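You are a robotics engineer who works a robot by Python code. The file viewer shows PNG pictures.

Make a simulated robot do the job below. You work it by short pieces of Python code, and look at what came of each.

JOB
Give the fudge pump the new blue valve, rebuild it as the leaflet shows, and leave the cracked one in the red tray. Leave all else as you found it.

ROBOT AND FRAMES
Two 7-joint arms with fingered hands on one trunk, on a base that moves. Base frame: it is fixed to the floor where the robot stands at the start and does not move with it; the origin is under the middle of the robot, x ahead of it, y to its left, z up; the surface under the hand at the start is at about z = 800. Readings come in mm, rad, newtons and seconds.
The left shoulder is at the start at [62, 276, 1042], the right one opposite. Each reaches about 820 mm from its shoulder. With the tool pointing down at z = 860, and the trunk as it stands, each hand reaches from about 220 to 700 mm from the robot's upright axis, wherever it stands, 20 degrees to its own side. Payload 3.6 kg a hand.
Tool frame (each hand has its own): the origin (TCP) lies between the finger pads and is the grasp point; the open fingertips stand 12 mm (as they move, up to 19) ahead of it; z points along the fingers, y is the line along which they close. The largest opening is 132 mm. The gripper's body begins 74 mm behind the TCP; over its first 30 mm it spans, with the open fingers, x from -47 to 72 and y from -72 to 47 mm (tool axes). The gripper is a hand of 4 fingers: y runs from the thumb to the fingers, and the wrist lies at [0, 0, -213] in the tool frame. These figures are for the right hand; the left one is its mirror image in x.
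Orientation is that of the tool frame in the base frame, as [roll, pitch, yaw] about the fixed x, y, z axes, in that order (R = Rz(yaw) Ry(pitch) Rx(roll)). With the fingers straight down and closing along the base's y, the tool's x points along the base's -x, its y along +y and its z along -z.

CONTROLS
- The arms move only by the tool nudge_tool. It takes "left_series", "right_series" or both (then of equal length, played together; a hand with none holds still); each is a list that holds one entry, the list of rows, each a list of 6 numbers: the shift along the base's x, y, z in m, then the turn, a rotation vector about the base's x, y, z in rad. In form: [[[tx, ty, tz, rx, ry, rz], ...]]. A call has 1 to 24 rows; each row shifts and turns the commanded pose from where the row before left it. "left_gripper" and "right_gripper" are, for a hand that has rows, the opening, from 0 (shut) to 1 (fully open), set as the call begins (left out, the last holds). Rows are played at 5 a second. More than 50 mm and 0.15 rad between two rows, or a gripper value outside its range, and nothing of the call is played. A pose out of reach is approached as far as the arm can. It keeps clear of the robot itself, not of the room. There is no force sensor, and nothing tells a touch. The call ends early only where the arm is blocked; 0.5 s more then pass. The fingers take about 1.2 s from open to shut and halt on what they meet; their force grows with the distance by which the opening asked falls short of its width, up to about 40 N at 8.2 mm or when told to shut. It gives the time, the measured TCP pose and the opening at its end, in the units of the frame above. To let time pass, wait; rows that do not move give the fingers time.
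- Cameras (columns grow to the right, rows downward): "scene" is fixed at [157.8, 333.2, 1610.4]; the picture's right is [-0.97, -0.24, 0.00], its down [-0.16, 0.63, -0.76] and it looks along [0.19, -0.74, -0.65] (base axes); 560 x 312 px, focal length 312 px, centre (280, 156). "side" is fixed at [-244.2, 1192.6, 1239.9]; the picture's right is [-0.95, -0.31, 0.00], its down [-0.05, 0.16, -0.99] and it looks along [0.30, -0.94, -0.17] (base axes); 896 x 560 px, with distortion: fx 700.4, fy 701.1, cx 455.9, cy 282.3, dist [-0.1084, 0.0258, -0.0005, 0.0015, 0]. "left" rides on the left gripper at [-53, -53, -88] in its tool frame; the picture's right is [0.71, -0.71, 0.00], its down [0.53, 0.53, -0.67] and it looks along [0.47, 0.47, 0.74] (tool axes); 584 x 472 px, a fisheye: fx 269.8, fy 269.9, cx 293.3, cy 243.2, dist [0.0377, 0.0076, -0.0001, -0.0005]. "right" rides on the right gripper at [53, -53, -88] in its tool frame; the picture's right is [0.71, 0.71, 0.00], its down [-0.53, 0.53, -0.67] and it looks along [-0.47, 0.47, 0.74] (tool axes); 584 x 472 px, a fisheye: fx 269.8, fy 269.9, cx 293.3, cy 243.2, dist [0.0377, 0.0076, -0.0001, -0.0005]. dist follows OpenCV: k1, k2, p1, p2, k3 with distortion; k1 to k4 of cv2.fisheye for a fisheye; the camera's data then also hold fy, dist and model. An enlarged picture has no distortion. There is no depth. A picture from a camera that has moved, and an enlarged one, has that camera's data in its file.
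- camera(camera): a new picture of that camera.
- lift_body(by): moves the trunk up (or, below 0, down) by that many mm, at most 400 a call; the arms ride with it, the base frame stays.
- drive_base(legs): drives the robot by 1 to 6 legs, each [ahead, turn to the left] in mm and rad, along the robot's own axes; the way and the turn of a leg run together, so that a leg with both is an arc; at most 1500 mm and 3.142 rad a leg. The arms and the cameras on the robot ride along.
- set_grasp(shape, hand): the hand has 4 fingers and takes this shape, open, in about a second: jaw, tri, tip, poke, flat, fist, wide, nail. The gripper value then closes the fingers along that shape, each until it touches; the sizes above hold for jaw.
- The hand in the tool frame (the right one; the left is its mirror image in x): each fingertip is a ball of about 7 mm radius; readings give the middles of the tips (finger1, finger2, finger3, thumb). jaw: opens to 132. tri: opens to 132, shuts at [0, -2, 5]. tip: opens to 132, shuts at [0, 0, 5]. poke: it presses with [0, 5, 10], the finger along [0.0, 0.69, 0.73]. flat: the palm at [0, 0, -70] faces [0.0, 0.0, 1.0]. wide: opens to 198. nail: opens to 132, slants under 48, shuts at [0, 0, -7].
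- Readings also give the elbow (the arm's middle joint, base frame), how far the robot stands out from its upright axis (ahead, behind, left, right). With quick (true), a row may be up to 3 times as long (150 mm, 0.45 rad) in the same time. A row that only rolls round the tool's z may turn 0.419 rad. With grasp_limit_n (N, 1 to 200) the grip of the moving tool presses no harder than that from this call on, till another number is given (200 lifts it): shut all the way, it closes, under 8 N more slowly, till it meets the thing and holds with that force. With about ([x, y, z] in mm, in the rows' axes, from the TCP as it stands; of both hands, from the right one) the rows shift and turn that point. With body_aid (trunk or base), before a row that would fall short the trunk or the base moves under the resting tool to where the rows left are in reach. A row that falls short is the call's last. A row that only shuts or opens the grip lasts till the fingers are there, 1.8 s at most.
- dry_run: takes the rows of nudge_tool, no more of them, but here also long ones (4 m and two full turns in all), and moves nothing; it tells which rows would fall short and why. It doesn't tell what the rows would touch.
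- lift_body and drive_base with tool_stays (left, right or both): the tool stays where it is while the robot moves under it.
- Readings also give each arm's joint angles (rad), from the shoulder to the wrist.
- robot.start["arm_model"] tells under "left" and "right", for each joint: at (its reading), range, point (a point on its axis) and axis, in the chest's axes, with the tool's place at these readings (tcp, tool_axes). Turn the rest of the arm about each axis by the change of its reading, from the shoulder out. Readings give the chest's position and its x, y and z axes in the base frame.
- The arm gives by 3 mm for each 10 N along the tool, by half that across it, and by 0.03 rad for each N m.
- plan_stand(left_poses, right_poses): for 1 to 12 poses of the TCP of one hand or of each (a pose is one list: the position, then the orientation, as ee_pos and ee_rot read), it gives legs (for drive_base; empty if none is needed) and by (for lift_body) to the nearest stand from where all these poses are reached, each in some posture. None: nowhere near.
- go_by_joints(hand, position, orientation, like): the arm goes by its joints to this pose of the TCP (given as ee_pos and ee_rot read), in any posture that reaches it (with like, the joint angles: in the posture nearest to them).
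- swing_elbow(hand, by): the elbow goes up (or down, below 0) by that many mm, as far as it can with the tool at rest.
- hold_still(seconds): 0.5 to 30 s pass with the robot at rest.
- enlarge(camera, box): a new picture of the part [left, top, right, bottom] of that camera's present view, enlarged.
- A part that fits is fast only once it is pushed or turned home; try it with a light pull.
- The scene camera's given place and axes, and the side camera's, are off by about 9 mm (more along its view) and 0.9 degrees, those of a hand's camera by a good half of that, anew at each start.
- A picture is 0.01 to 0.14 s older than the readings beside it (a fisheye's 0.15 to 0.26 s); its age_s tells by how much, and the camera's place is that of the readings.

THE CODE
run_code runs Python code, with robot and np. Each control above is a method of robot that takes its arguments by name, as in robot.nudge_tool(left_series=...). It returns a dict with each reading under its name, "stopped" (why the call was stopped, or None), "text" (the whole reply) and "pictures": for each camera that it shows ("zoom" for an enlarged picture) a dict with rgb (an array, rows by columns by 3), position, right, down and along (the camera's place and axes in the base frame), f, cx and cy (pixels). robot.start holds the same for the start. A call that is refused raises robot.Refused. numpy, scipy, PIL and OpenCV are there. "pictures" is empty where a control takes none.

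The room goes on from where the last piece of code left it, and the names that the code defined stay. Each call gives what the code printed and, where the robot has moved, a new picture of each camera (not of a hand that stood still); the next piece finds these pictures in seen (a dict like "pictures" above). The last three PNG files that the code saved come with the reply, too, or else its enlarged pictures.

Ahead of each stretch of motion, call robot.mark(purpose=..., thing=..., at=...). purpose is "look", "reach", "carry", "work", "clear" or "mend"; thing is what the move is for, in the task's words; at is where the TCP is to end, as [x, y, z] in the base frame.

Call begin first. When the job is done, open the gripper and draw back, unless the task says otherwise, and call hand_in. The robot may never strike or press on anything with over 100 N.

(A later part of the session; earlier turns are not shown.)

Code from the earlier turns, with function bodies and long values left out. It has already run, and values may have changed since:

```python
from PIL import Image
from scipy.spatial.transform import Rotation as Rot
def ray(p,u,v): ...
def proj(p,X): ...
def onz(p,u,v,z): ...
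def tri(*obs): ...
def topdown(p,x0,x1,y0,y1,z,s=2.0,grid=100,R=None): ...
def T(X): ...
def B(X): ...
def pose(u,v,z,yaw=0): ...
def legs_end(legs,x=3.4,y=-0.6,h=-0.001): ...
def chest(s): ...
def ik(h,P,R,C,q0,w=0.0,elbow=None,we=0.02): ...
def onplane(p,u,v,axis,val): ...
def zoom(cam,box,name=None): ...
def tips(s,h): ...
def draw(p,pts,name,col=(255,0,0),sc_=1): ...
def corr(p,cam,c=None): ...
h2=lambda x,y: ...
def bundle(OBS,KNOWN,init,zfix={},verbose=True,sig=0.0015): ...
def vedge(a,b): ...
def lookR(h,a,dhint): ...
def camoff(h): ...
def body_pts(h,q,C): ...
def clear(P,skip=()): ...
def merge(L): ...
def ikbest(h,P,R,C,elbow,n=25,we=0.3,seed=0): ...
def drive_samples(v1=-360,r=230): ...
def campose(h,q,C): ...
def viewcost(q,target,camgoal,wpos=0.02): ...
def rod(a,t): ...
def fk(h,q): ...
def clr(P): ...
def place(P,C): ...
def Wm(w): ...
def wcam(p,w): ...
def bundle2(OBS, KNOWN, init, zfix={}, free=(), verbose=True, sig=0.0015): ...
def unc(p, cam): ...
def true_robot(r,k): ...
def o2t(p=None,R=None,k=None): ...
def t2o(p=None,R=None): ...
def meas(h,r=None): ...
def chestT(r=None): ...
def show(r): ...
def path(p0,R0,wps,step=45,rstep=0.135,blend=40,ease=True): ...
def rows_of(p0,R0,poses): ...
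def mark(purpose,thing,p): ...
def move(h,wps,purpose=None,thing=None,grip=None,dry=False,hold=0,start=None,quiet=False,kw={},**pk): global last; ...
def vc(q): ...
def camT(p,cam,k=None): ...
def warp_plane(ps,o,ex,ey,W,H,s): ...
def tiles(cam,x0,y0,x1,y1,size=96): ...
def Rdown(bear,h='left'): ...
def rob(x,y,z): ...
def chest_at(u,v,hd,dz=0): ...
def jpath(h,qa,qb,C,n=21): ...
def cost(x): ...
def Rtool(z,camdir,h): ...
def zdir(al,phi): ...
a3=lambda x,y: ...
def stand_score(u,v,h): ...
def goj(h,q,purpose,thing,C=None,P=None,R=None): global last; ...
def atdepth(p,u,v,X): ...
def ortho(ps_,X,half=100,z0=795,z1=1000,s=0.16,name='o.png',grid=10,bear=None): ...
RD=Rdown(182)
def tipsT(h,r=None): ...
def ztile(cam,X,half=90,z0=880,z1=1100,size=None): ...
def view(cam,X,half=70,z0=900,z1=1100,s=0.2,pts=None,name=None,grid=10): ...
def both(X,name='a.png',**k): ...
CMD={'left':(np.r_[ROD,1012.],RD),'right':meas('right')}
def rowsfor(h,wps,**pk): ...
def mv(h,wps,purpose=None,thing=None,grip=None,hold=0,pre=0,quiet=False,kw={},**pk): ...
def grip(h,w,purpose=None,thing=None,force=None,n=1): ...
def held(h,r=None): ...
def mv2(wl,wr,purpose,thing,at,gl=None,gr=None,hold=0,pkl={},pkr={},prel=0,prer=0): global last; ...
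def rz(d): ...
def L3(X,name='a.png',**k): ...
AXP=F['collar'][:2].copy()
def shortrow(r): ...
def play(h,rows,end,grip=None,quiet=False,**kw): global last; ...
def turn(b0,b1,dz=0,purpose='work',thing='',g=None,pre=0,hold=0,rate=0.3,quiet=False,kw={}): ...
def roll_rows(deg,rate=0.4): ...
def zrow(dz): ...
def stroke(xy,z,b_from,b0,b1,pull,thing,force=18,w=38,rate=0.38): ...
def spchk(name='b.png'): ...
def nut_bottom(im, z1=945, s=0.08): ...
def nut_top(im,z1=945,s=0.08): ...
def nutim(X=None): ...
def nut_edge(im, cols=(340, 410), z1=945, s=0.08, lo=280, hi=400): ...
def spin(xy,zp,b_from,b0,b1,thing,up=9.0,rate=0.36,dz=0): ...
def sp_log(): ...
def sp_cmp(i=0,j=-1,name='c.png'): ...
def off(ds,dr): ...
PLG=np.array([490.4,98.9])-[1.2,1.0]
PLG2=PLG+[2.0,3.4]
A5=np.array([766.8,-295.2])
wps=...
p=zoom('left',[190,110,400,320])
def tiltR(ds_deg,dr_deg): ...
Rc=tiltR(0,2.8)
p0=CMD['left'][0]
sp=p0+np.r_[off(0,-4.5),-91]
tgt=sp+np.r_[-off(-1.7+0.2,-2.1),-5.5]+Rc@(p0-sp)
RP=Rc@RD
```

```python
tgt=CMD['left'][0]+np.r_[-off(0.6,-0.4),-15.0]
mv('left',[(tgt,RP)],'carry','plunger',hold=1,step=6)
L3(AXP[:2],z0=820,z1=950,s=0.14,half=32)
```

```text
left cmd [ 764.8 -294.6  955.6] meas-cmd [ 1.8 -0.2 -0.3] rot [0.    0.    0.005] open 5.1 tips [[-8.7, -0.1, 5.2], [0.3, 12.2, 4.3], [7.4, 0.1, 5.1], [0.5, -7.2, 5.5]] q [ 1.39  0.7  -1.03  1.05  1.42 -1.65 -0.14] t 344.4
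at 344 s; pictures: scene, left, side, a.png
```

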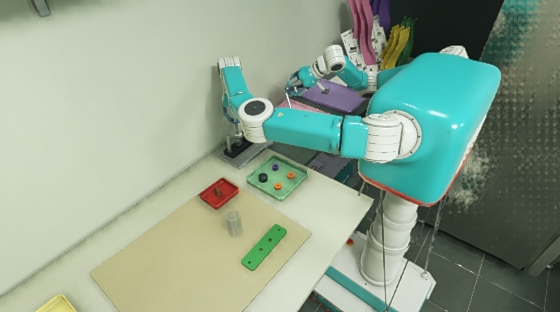

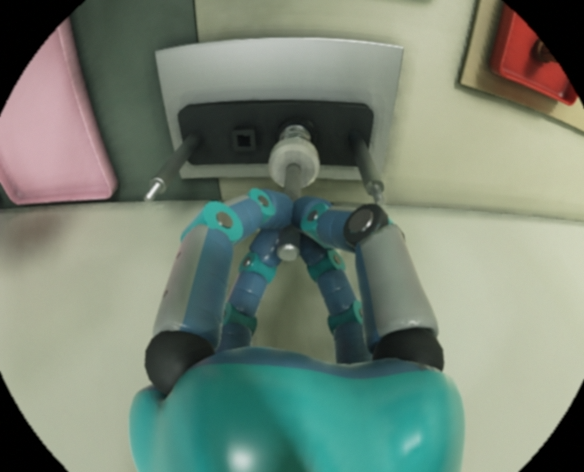

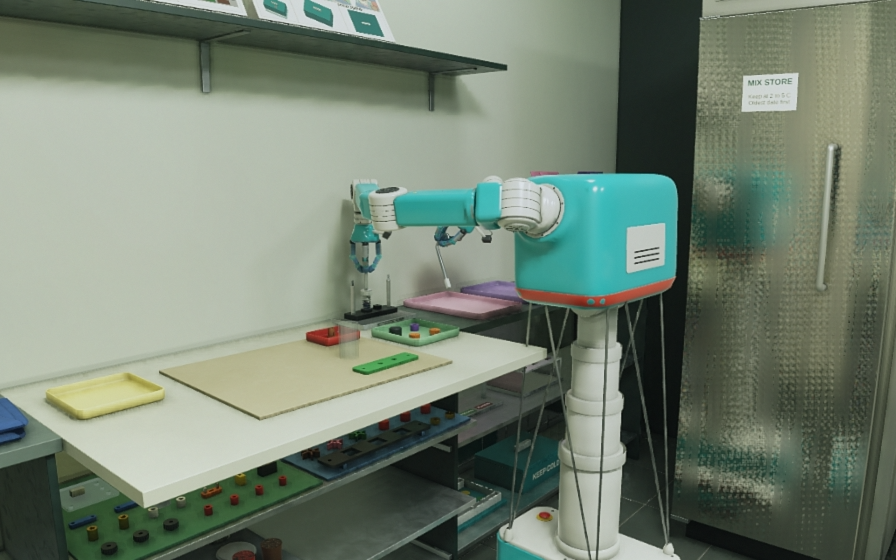

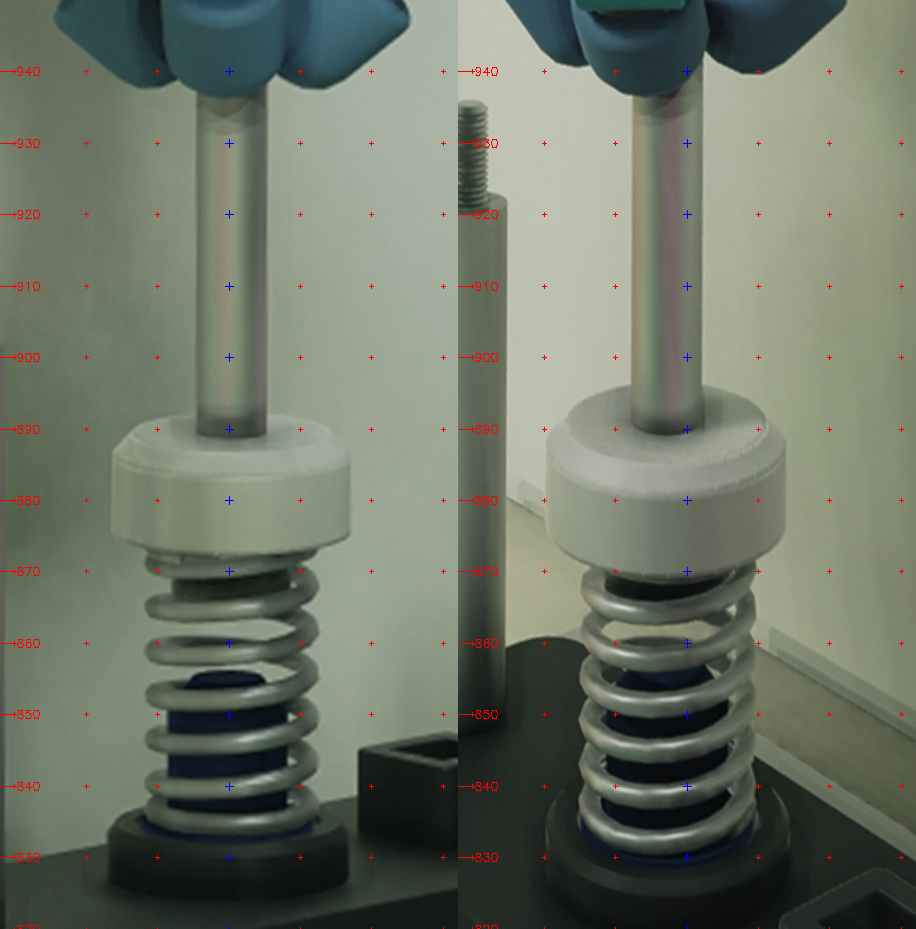

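```python
grip('left',34,'clear','plunger',n=1)
p0=CMD['left'][0]
mv('left',[(p0+[0,0,38],RP)],'clear','plunger',grip=62,quiet=True)
L3(AXP[:2],z0=820,z1=980,s=0.18,half=32,name='b.png')
BG=np.array([490.5,-3.5])
mv('left',[(np.r_[745,-280,1012],RD),(np.r_[680,-220,1005],RD),(np.r_[BG+[25,-30],950],RD),(np.r_[BG,935],RD),(np.r_[BG,910],RD)],'reach','barrel',hold=1)
view('side',BG,z0=850,z1=930,s=0.14,half=55,name='a.png')
p=zoom('left',[190,110,400,320]); Image.fromarray(p['rgb']).save('c.png')
```

```text
left cmd [ 764.8 -294.6  955.6] meas-cmd [ 1.7 -0.1 -0.1] rot [0.    0.    0.005] open 34.9 tips [[-23.3, 0.5, 4.8], [0.0, 24.1, 5.7], [24.3, -0.6, 5.2], [-0.1, -23.7, 5.0]] q [ 1.39  0.7  -1.03  1.05  1.42 -1.65 -0.14] t 345.9
left cmd [490.5  -3.5 910. ] meas-cmd [ 2.2  0.5 -1.7] rot [ 0.003 -0.     0.006] open 62.7 tips [[-37.4, -0.2, 5.6], [-0.2, 38.3, 5.3], [36.8, 0.2, 5.1], [-0.1, -37.4, 5.0]] q [ 0.65  1.9  -0.95  1.97  1.76 -1.16 -0.44] t 349.5
at 350 s; pictures: scene, left, side, b.png, a.png, c.png
```

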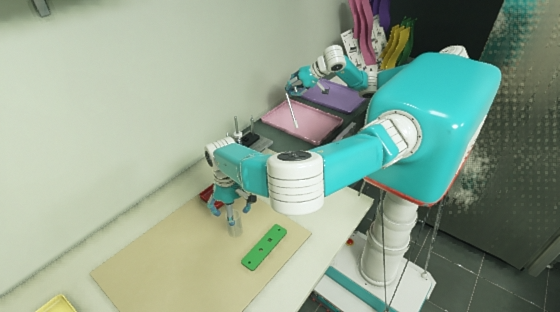

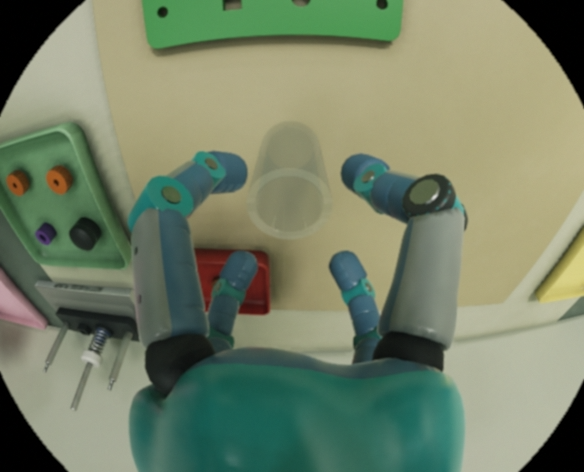

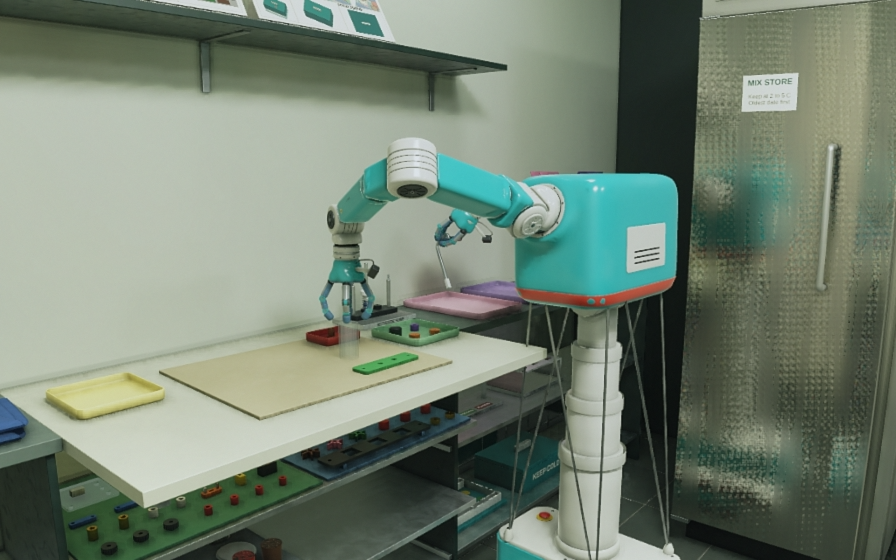

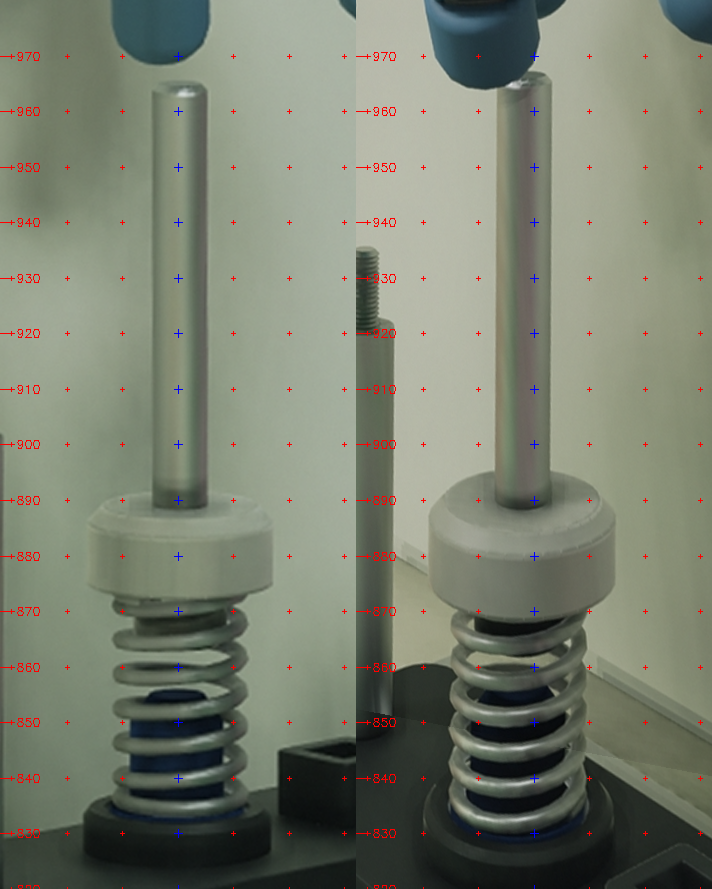

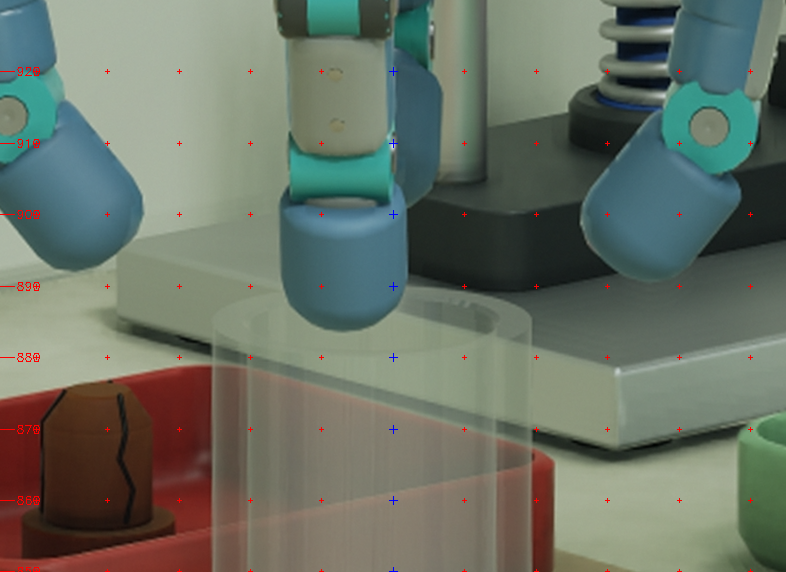

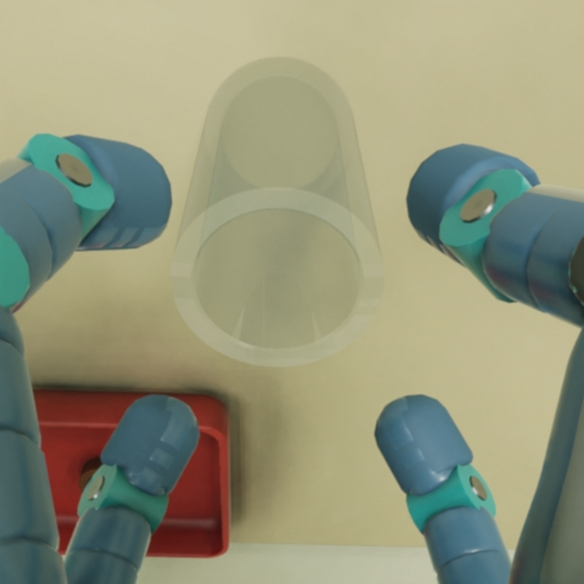

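```python
BG2=BG+[0.2,-2.2]
mv('left',[(np.r_[BG2,887],RD)],'reach','barrel',hold=1)
p=zoom('left',[190,110,400,320]); Image.fromarray(p['rgb']).save('b.png')
grip('left',0,'reach','barrel',force=9,n=1)
A6=np.array([767.0,-295.6])
wps=[(np.r_[BG2,930],RD),(np.r_[BG2+[35,-40],1010],RD),(np.r_[690,-240,1075],RD),(np.r_[A6,1080],RD),(np.r_[A6,1030],RD),(np.r_[A6,980],RD)]
mv('left',wps,'carry','barrel',hold=2)
L3(AXP[:2],z0=860,z1=990,s=0.14,half=36)
p=zoom('left',[190,110,400,320]); Image.fromarray(p['rgb']).save('c.png')
```

```text
left cmd [490.7  -5.7 887. ] meas-cmd [ 2.1  0.8 -1.6] rot [0.003 0.002 0.006] open 62.7 tips [[-37.4, -0.2, 5.6], [-0.2, 38.3, 5.3], [36.8, 0.2, 5.1], [-0.1, -37.4, 5.0]] q [ 0.62  1.85 -0.96  1.97  1.7  -1.12 -0.41] t 350.4
left cmd [490.7  -5.7 887. ] meas-cmd [ 2.1  0.7 -1.3] rot [0.004 0.001 0.006] open 40.0 tips [[-24.7, -0.4, 4.7], [0.0, 25.1, 4.9], [26.5, -0.2, 4.8], [-0.5, -26.8, 5.1]] q [ 0.62  1.85 -0.96  1.97  1.7  -1.12 -0.41] t 351.9
left cmd [ 767.  -295.6  980. ] meas-cmd [ 0.5  1.4 -1.9] rot [0.003 0.002 0.006] open 40.3 tips [[-24.7, -0.4, 4.7], [0.0, 25.1, 4.9], [26.5, -0.2, 4.8], [-0.5, -26.8, 5.1]] q [ 1.51  0.69 -1.19  0.95  1.56 -1.65 -0.17] t 355.8
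at 356 s; pictures: scene, left, side, b.png, a.png, c.png
```

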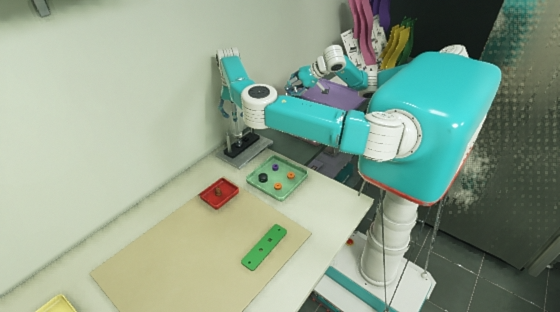

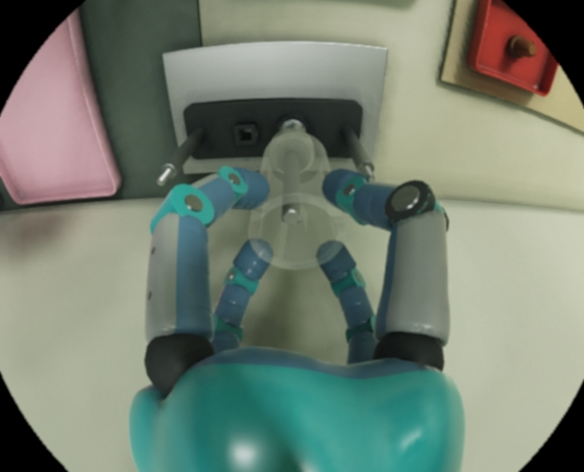

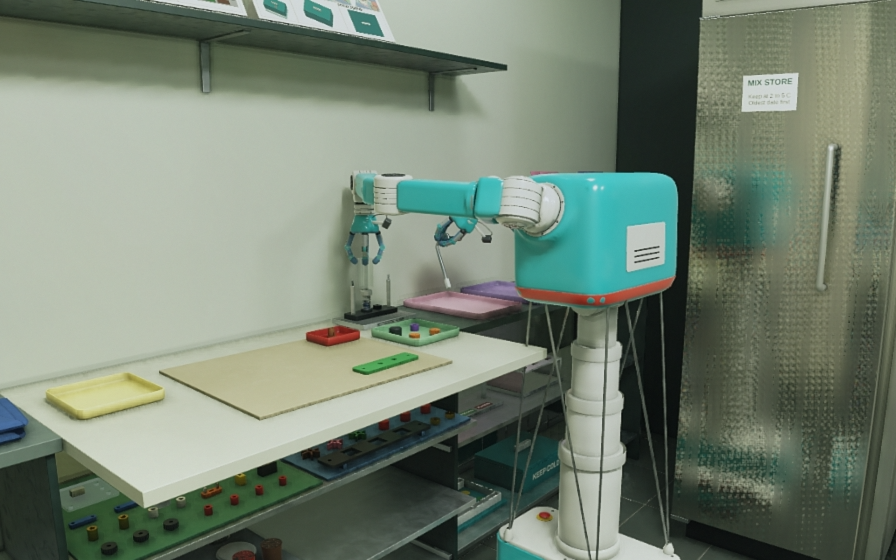

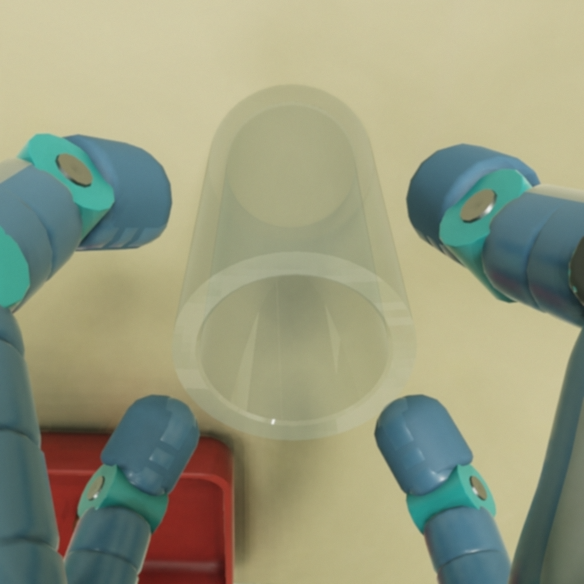

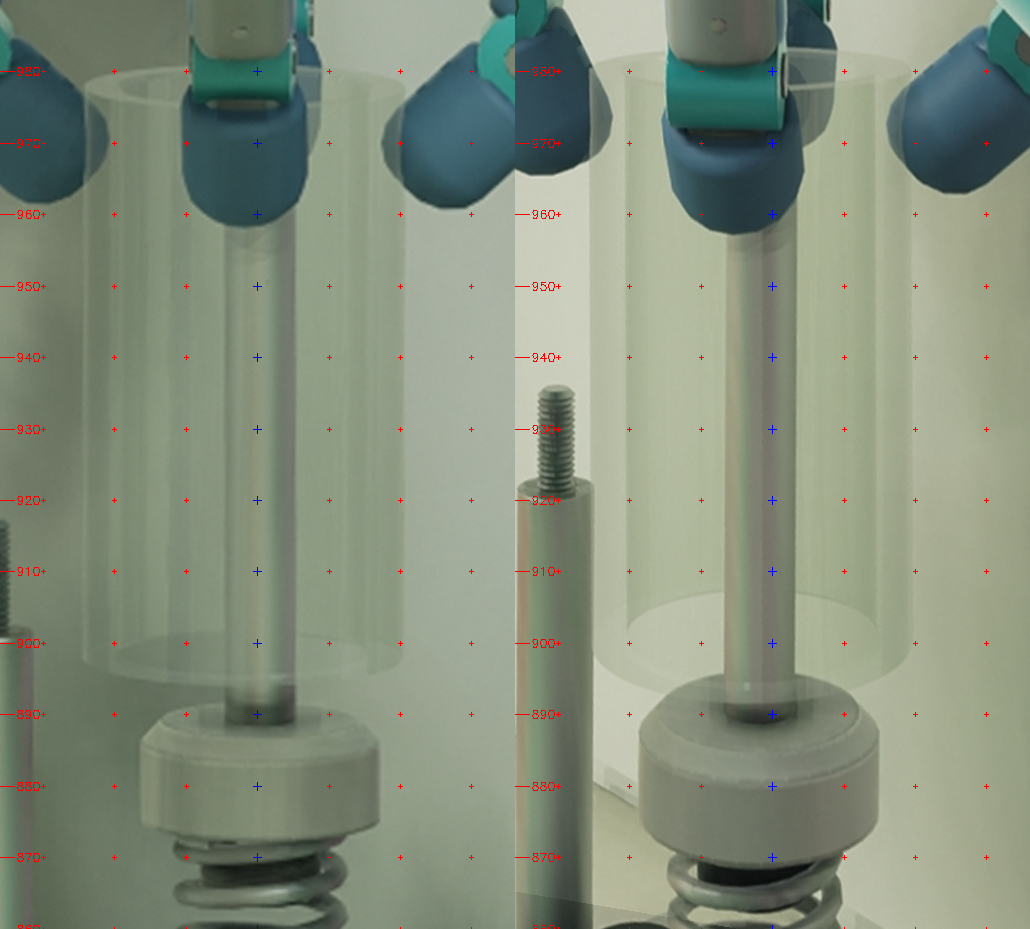

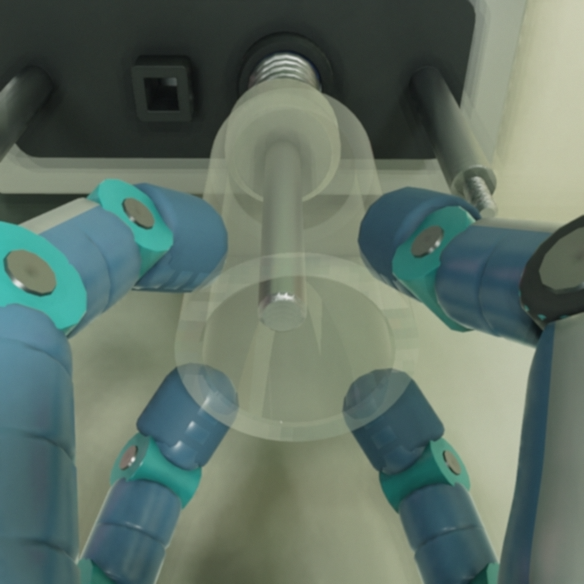

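```python
A6=A6-off(-2.1,-1.0); print(A6)
mv('left',[(np.r_[A6,972.5],RD)],'carry','barrel',hold=2)
L3(AXP[:2],z0=860,z1=930,s=0.1,half=30)
```

```text
[ 766.473 -297.922]
left cmd [ 766.5 -297.9  972.5] meas-cmd [-0.6 -0.4 -2.3] rot [0.003 0.002 0.006] open 40.3 tips [[-24.7, -0.4, 4.7], [0.0, 25.1, 4.9], [26.5, -0.2, 4.8], [-0.5, -26.8, 5.1]] q [ 1.5   0.68 -1.2   0.96  1.55 -1.63 -0.17] t 356.9
at 357 s; pictures: scene, left, side, a.png
```

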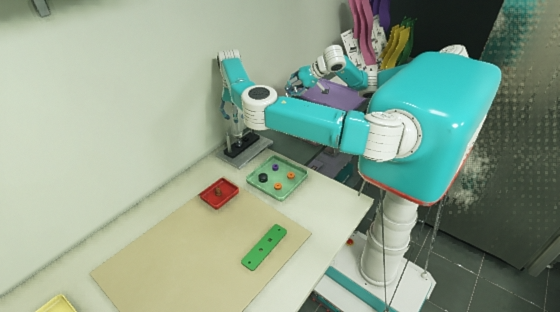

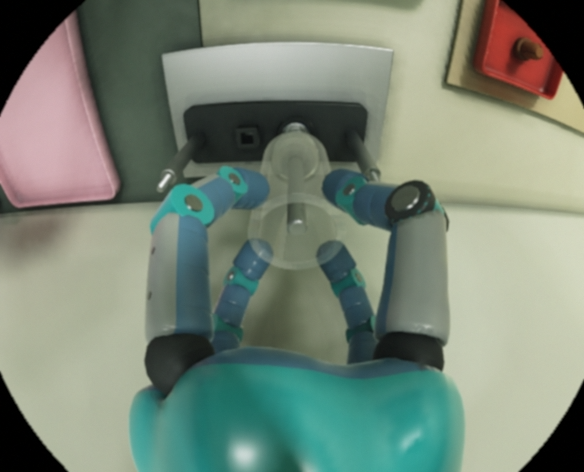

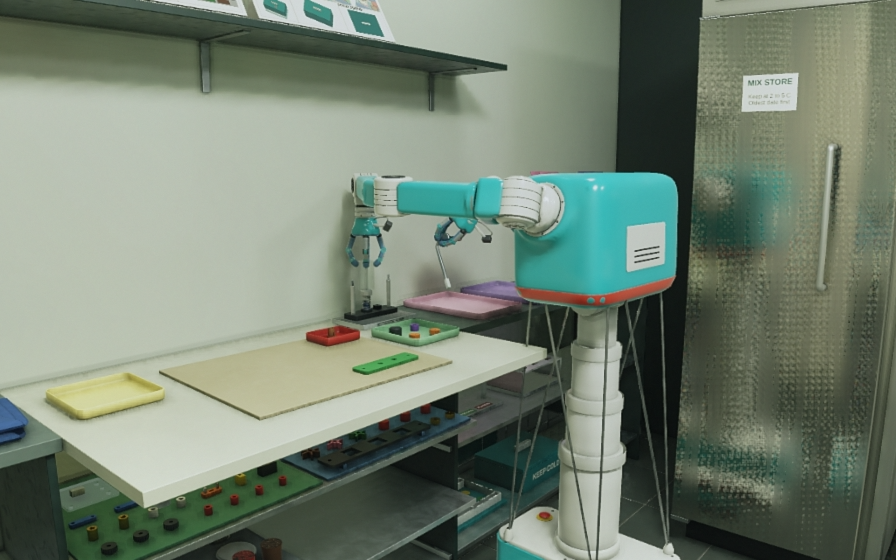

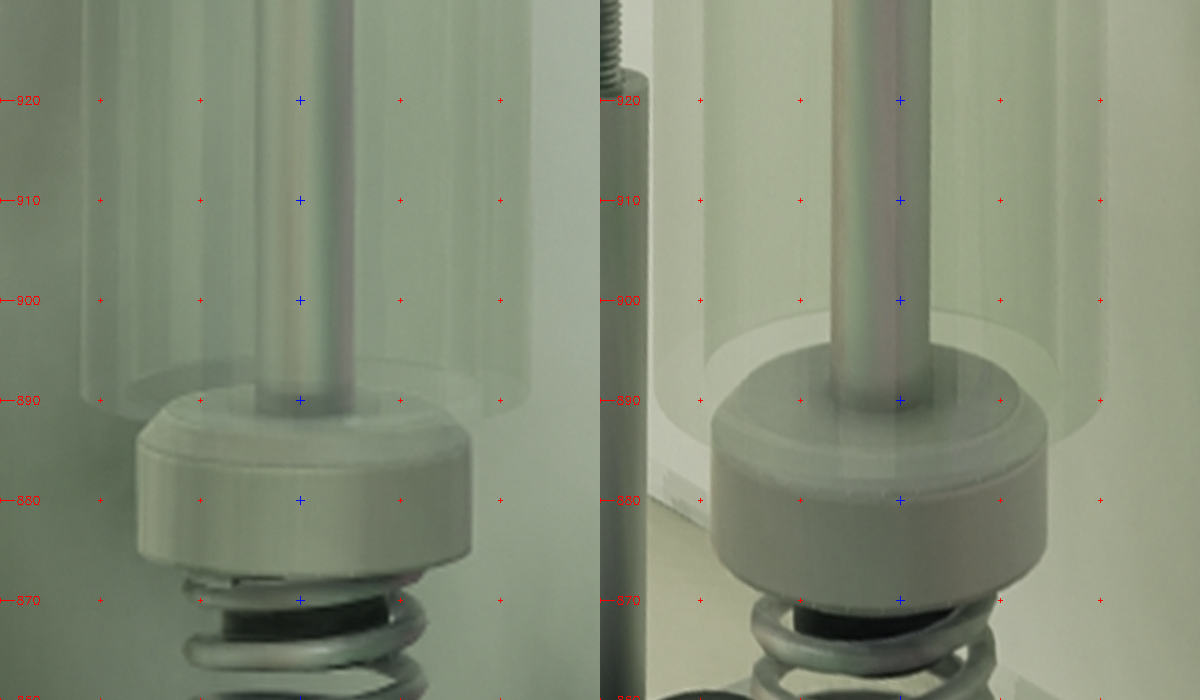

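```python
A6=A6-off(0.3,0)
mv('left',[(np.r_[A6,921],RD)],'carry','barrel',hold=1,step=9)
L3(AXP[:2],z0=815,z1=925,s=0.12,half=32)
```

```text
left cmd [ 766.7 -297.7  921. ] meas-cmd [ 1.1  1.1 -1.6] rot [0.003 0.002 0.006] open 40.2 tips [[-25.0, -0.5, 6.7], [0.0, 25.1, 4.9], [26.5, -0.2, 4.8], [-0.5, -26.8, 5.1]] q [ 1.42  0.65 -1.2   0.96  1.51 -1.56 -0.17] t 359.0
at 359 s; pictures: scene, left, side, a.png
```

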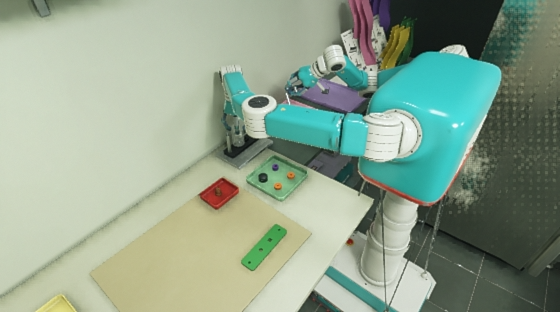

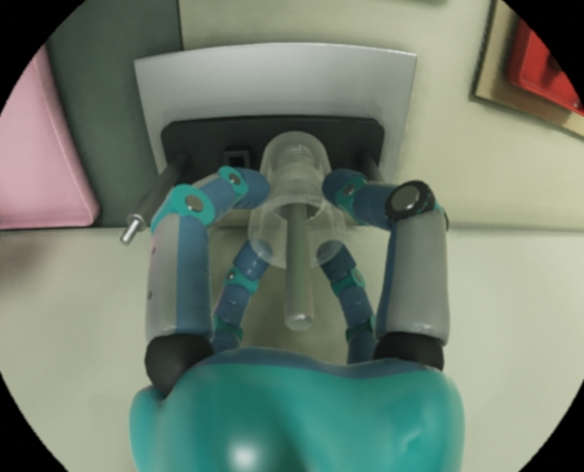

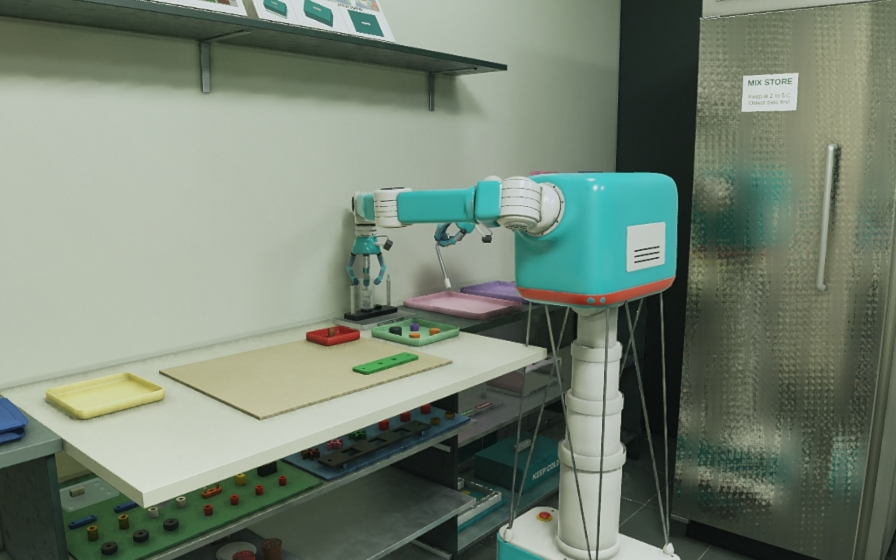

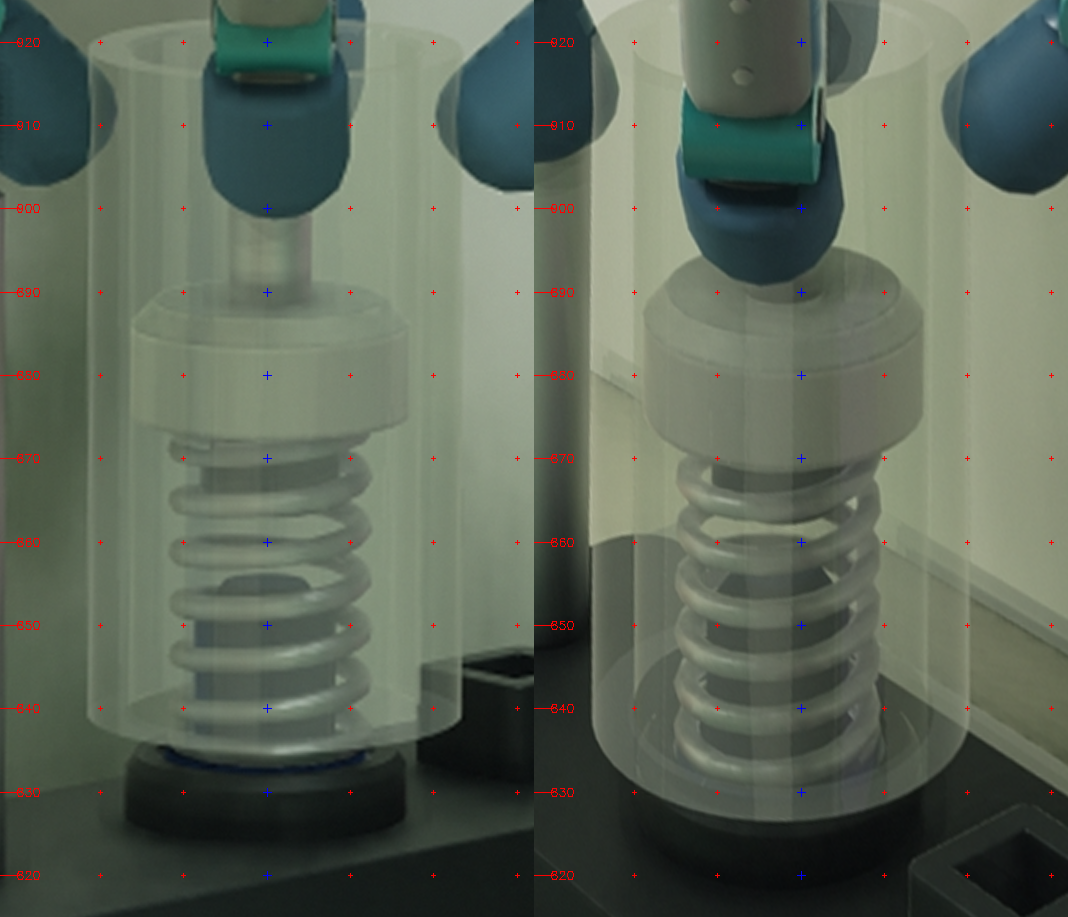

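```python
A6=A6-off(1.0,0.3)
mv('left',[(np.r_[A6,918],RD),(np.r_[A6,909.2],RD)],'carry','barrel',hold=1,step=4,blend=2)
L3(AXP[:2],z0=815,z1=925,s=0.12,half=32)
```

```text
left cmd [ 767.  -296.7  909.2] meas-cmd [ 1.1  0.6 -2.4] rot [0.003 0.002 0.006] open 40.6 tips [[-25.0, -0.5, 6.7], [0.0, 25.1, 4.9], [26.5, -0.2, 4.8], [-0.5, -26.8, 5.1]] q [ 1.4   0.65 -1.21  0.95  1.5  -1.54 -0.18] t 360.5
at 361 s; pictures: scene, left, side, a.png
```

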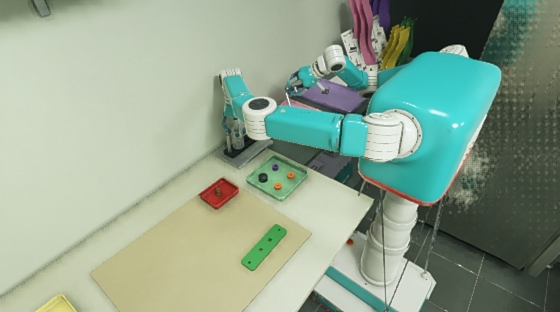

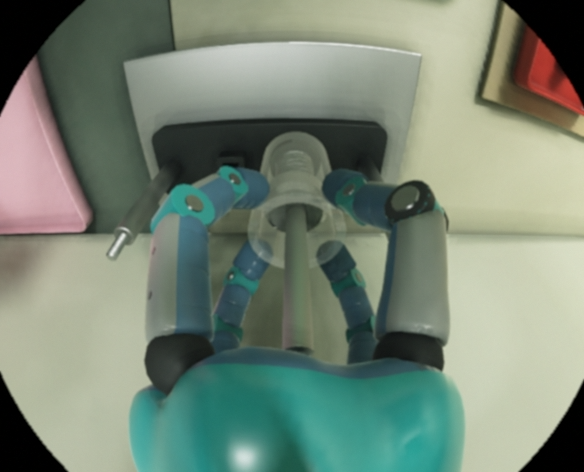

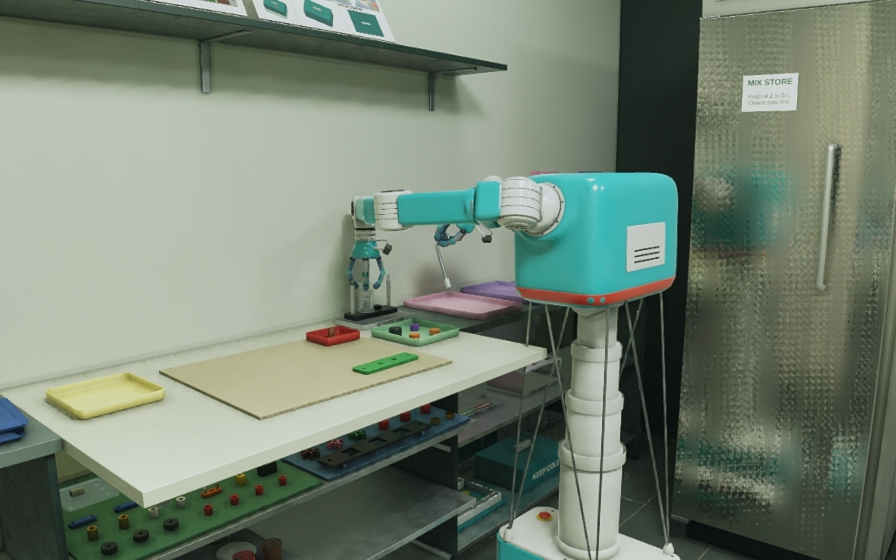

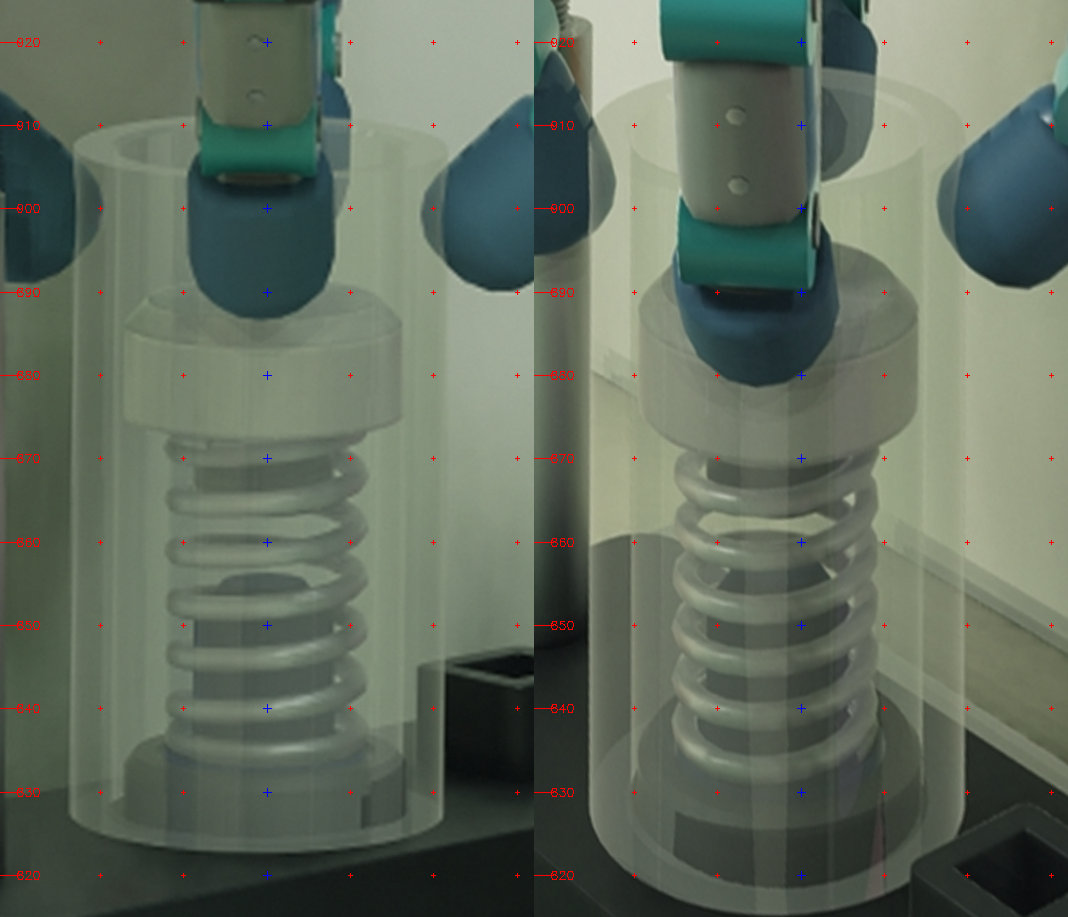

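```python
grip('left',60,'clear','barrel',n=1)
mv('left',[(np.r_[A6,960],RD),(np.r_[A6,992],RD)],'clear','barrel',quiet=True)
L3(AXP[:2],z0=815,z1=975,s=0.18,half=32,name='b.png')
PG=np.array([383.0,-21.0])
mv('left',[(np.r_[745,-280,1012],RD),(np.r_[680,-235,1000],RD),(np.r_[PG+[40,-30],900],RD),(np.r_[PG,865],RD),(np.r_[PG,836],RD)],'reach','green plate',grip=86,hold=1)
view('side',PG,z0=785,z1=860,s=0.16,half=100,name='a.png')
p=zoom('left',[140,60,450,370]); Image.fromarray(p['rgb']).save('c.png')
```

```text
left cmd [ 767.  -296.7  909.2] meas-cmd [ 0.8  0.9 -2.6] rot [0.003 0.002 0.006] open 59.1 tips [[-36.8, -0.5, 4.6], [0.1, 36.3, 5.4], [37.0, -0.1, 5.6], [0.4, -35.8, 4.7]] q [ 1.4   0.65 -1.21  0.95  1.5  -1.54 -0.17] t 362.0
left cmd [383. -21. 836.] meas-cmd [ 1.8  2.6 -0.6] rot [-0.     0.003  0.001] open 85.0 tips [[-49.9, 0.2, 4.6], [0.9, 49.6, 4.3], [50.3, 0.3, 5.6], [0.2, -49.0, 5.0]] q [ 0.71  2.06 -1.41  2.27  1.52 -0.77 -0.3 ] t 366.4
at 366 s; pictures: scene, left, side, b.png, a.png, c.png
```

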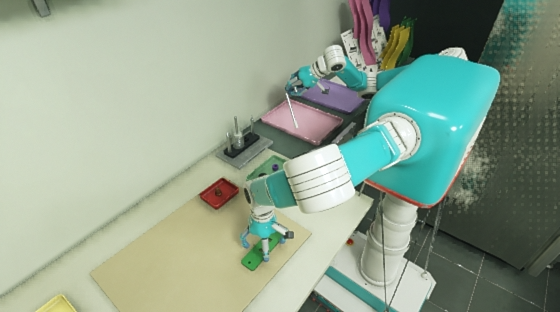

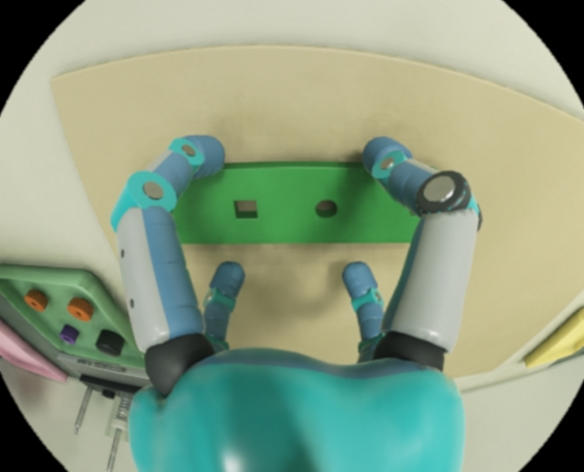

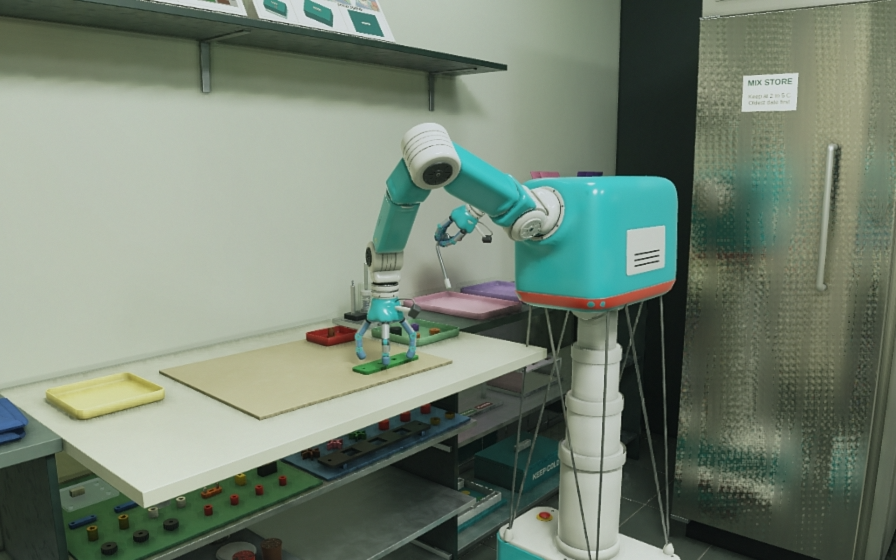

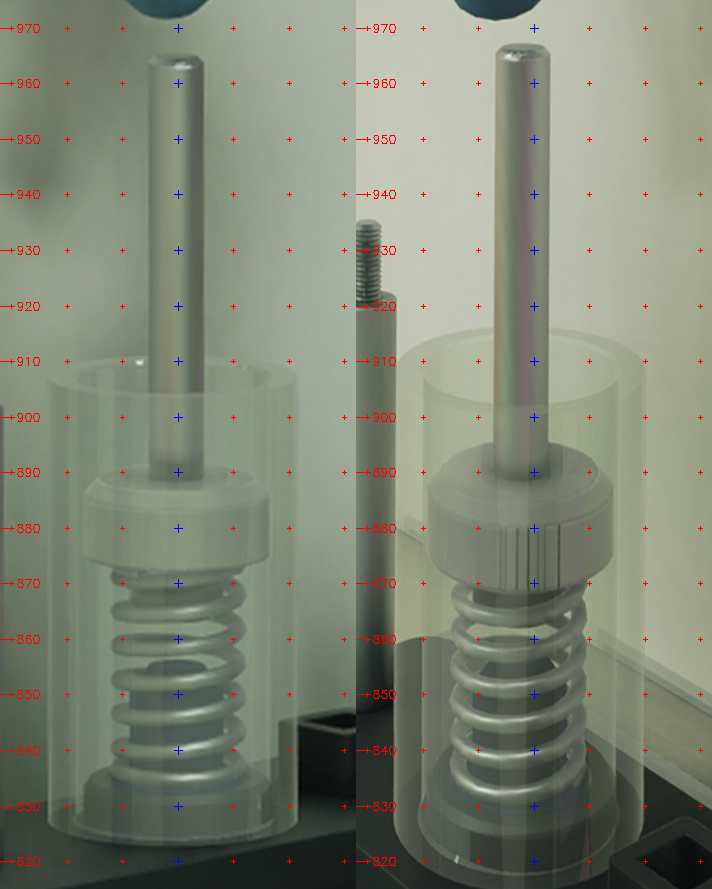

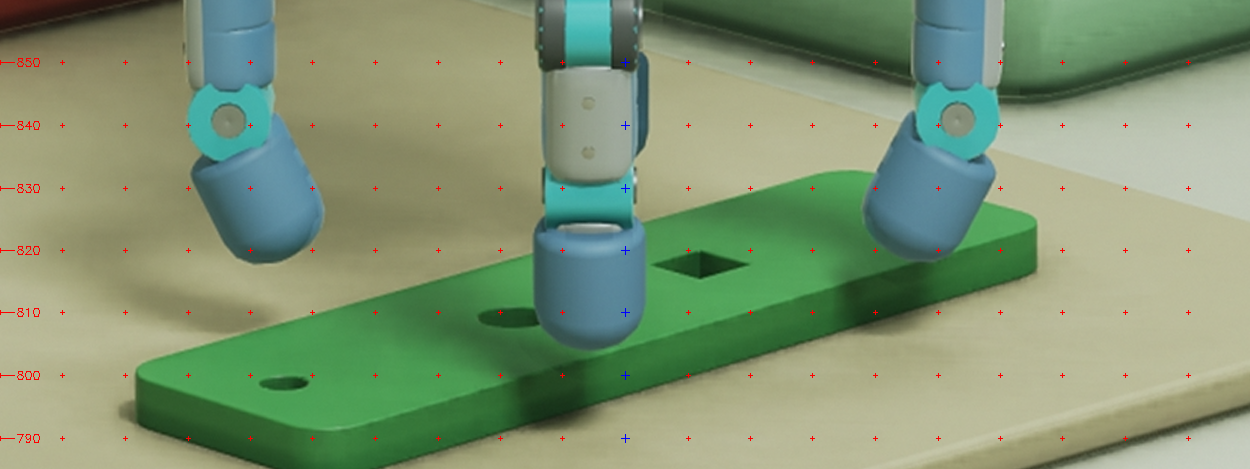

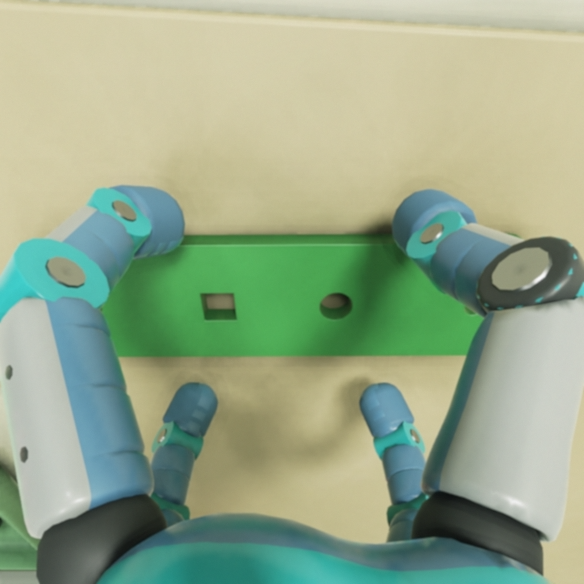

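```python
PG2=PG+[0,-1.4]
mv('left',[(np.r_[PG2,821.8],RD)],'reach','green plate',hold=1)
v1=view('side',PG,z0=785,z1=850,s=0.16,half=100)
grip('left',0,'reach','green plate',force=12,n=1)
v2=view('side',PG,z0=785,z1=850,s=0.16,half=100)
Image.fromarray(np.vstack([v1,v2])).save('a.png')
p=zoom('left',[140,60,450,370]); Image.fromarray(p['rgb']).save('c.png')
```

```text
left cmd [383.  -22.4 821.8] meas-cmd [ 2.2  1.6 -1.1] rot [0.    0.002 0.001] open 84.9 tips [[-49.9, 0.2, 4.6], [0.9, 49.6, 4.3], [50.3, 0.3, 5.6], [0.2, -49.0, 5.0]] q [ 0.69  2.03 -1.42  2.26  1.46 -0.75 -0.26] t 367.3
left cmd [383.  -22.4 821.8] meas-cmd [ 2.5  1.7 -1.3] rot [ 0.001 -0.     0.001] open 65.1 tips [[-39.6, -0.5, 5.0], [0.1, 39.6, 4.5], [41.2, 0.3, 5.1], [0.2, -38.4, 5.8]] q [ 0.69  2.03 -1.42  2.26  1.46 -0.75 -0.26] t 369.0
at 369 s; pictures: scene, left, side, a.png, c.png
```

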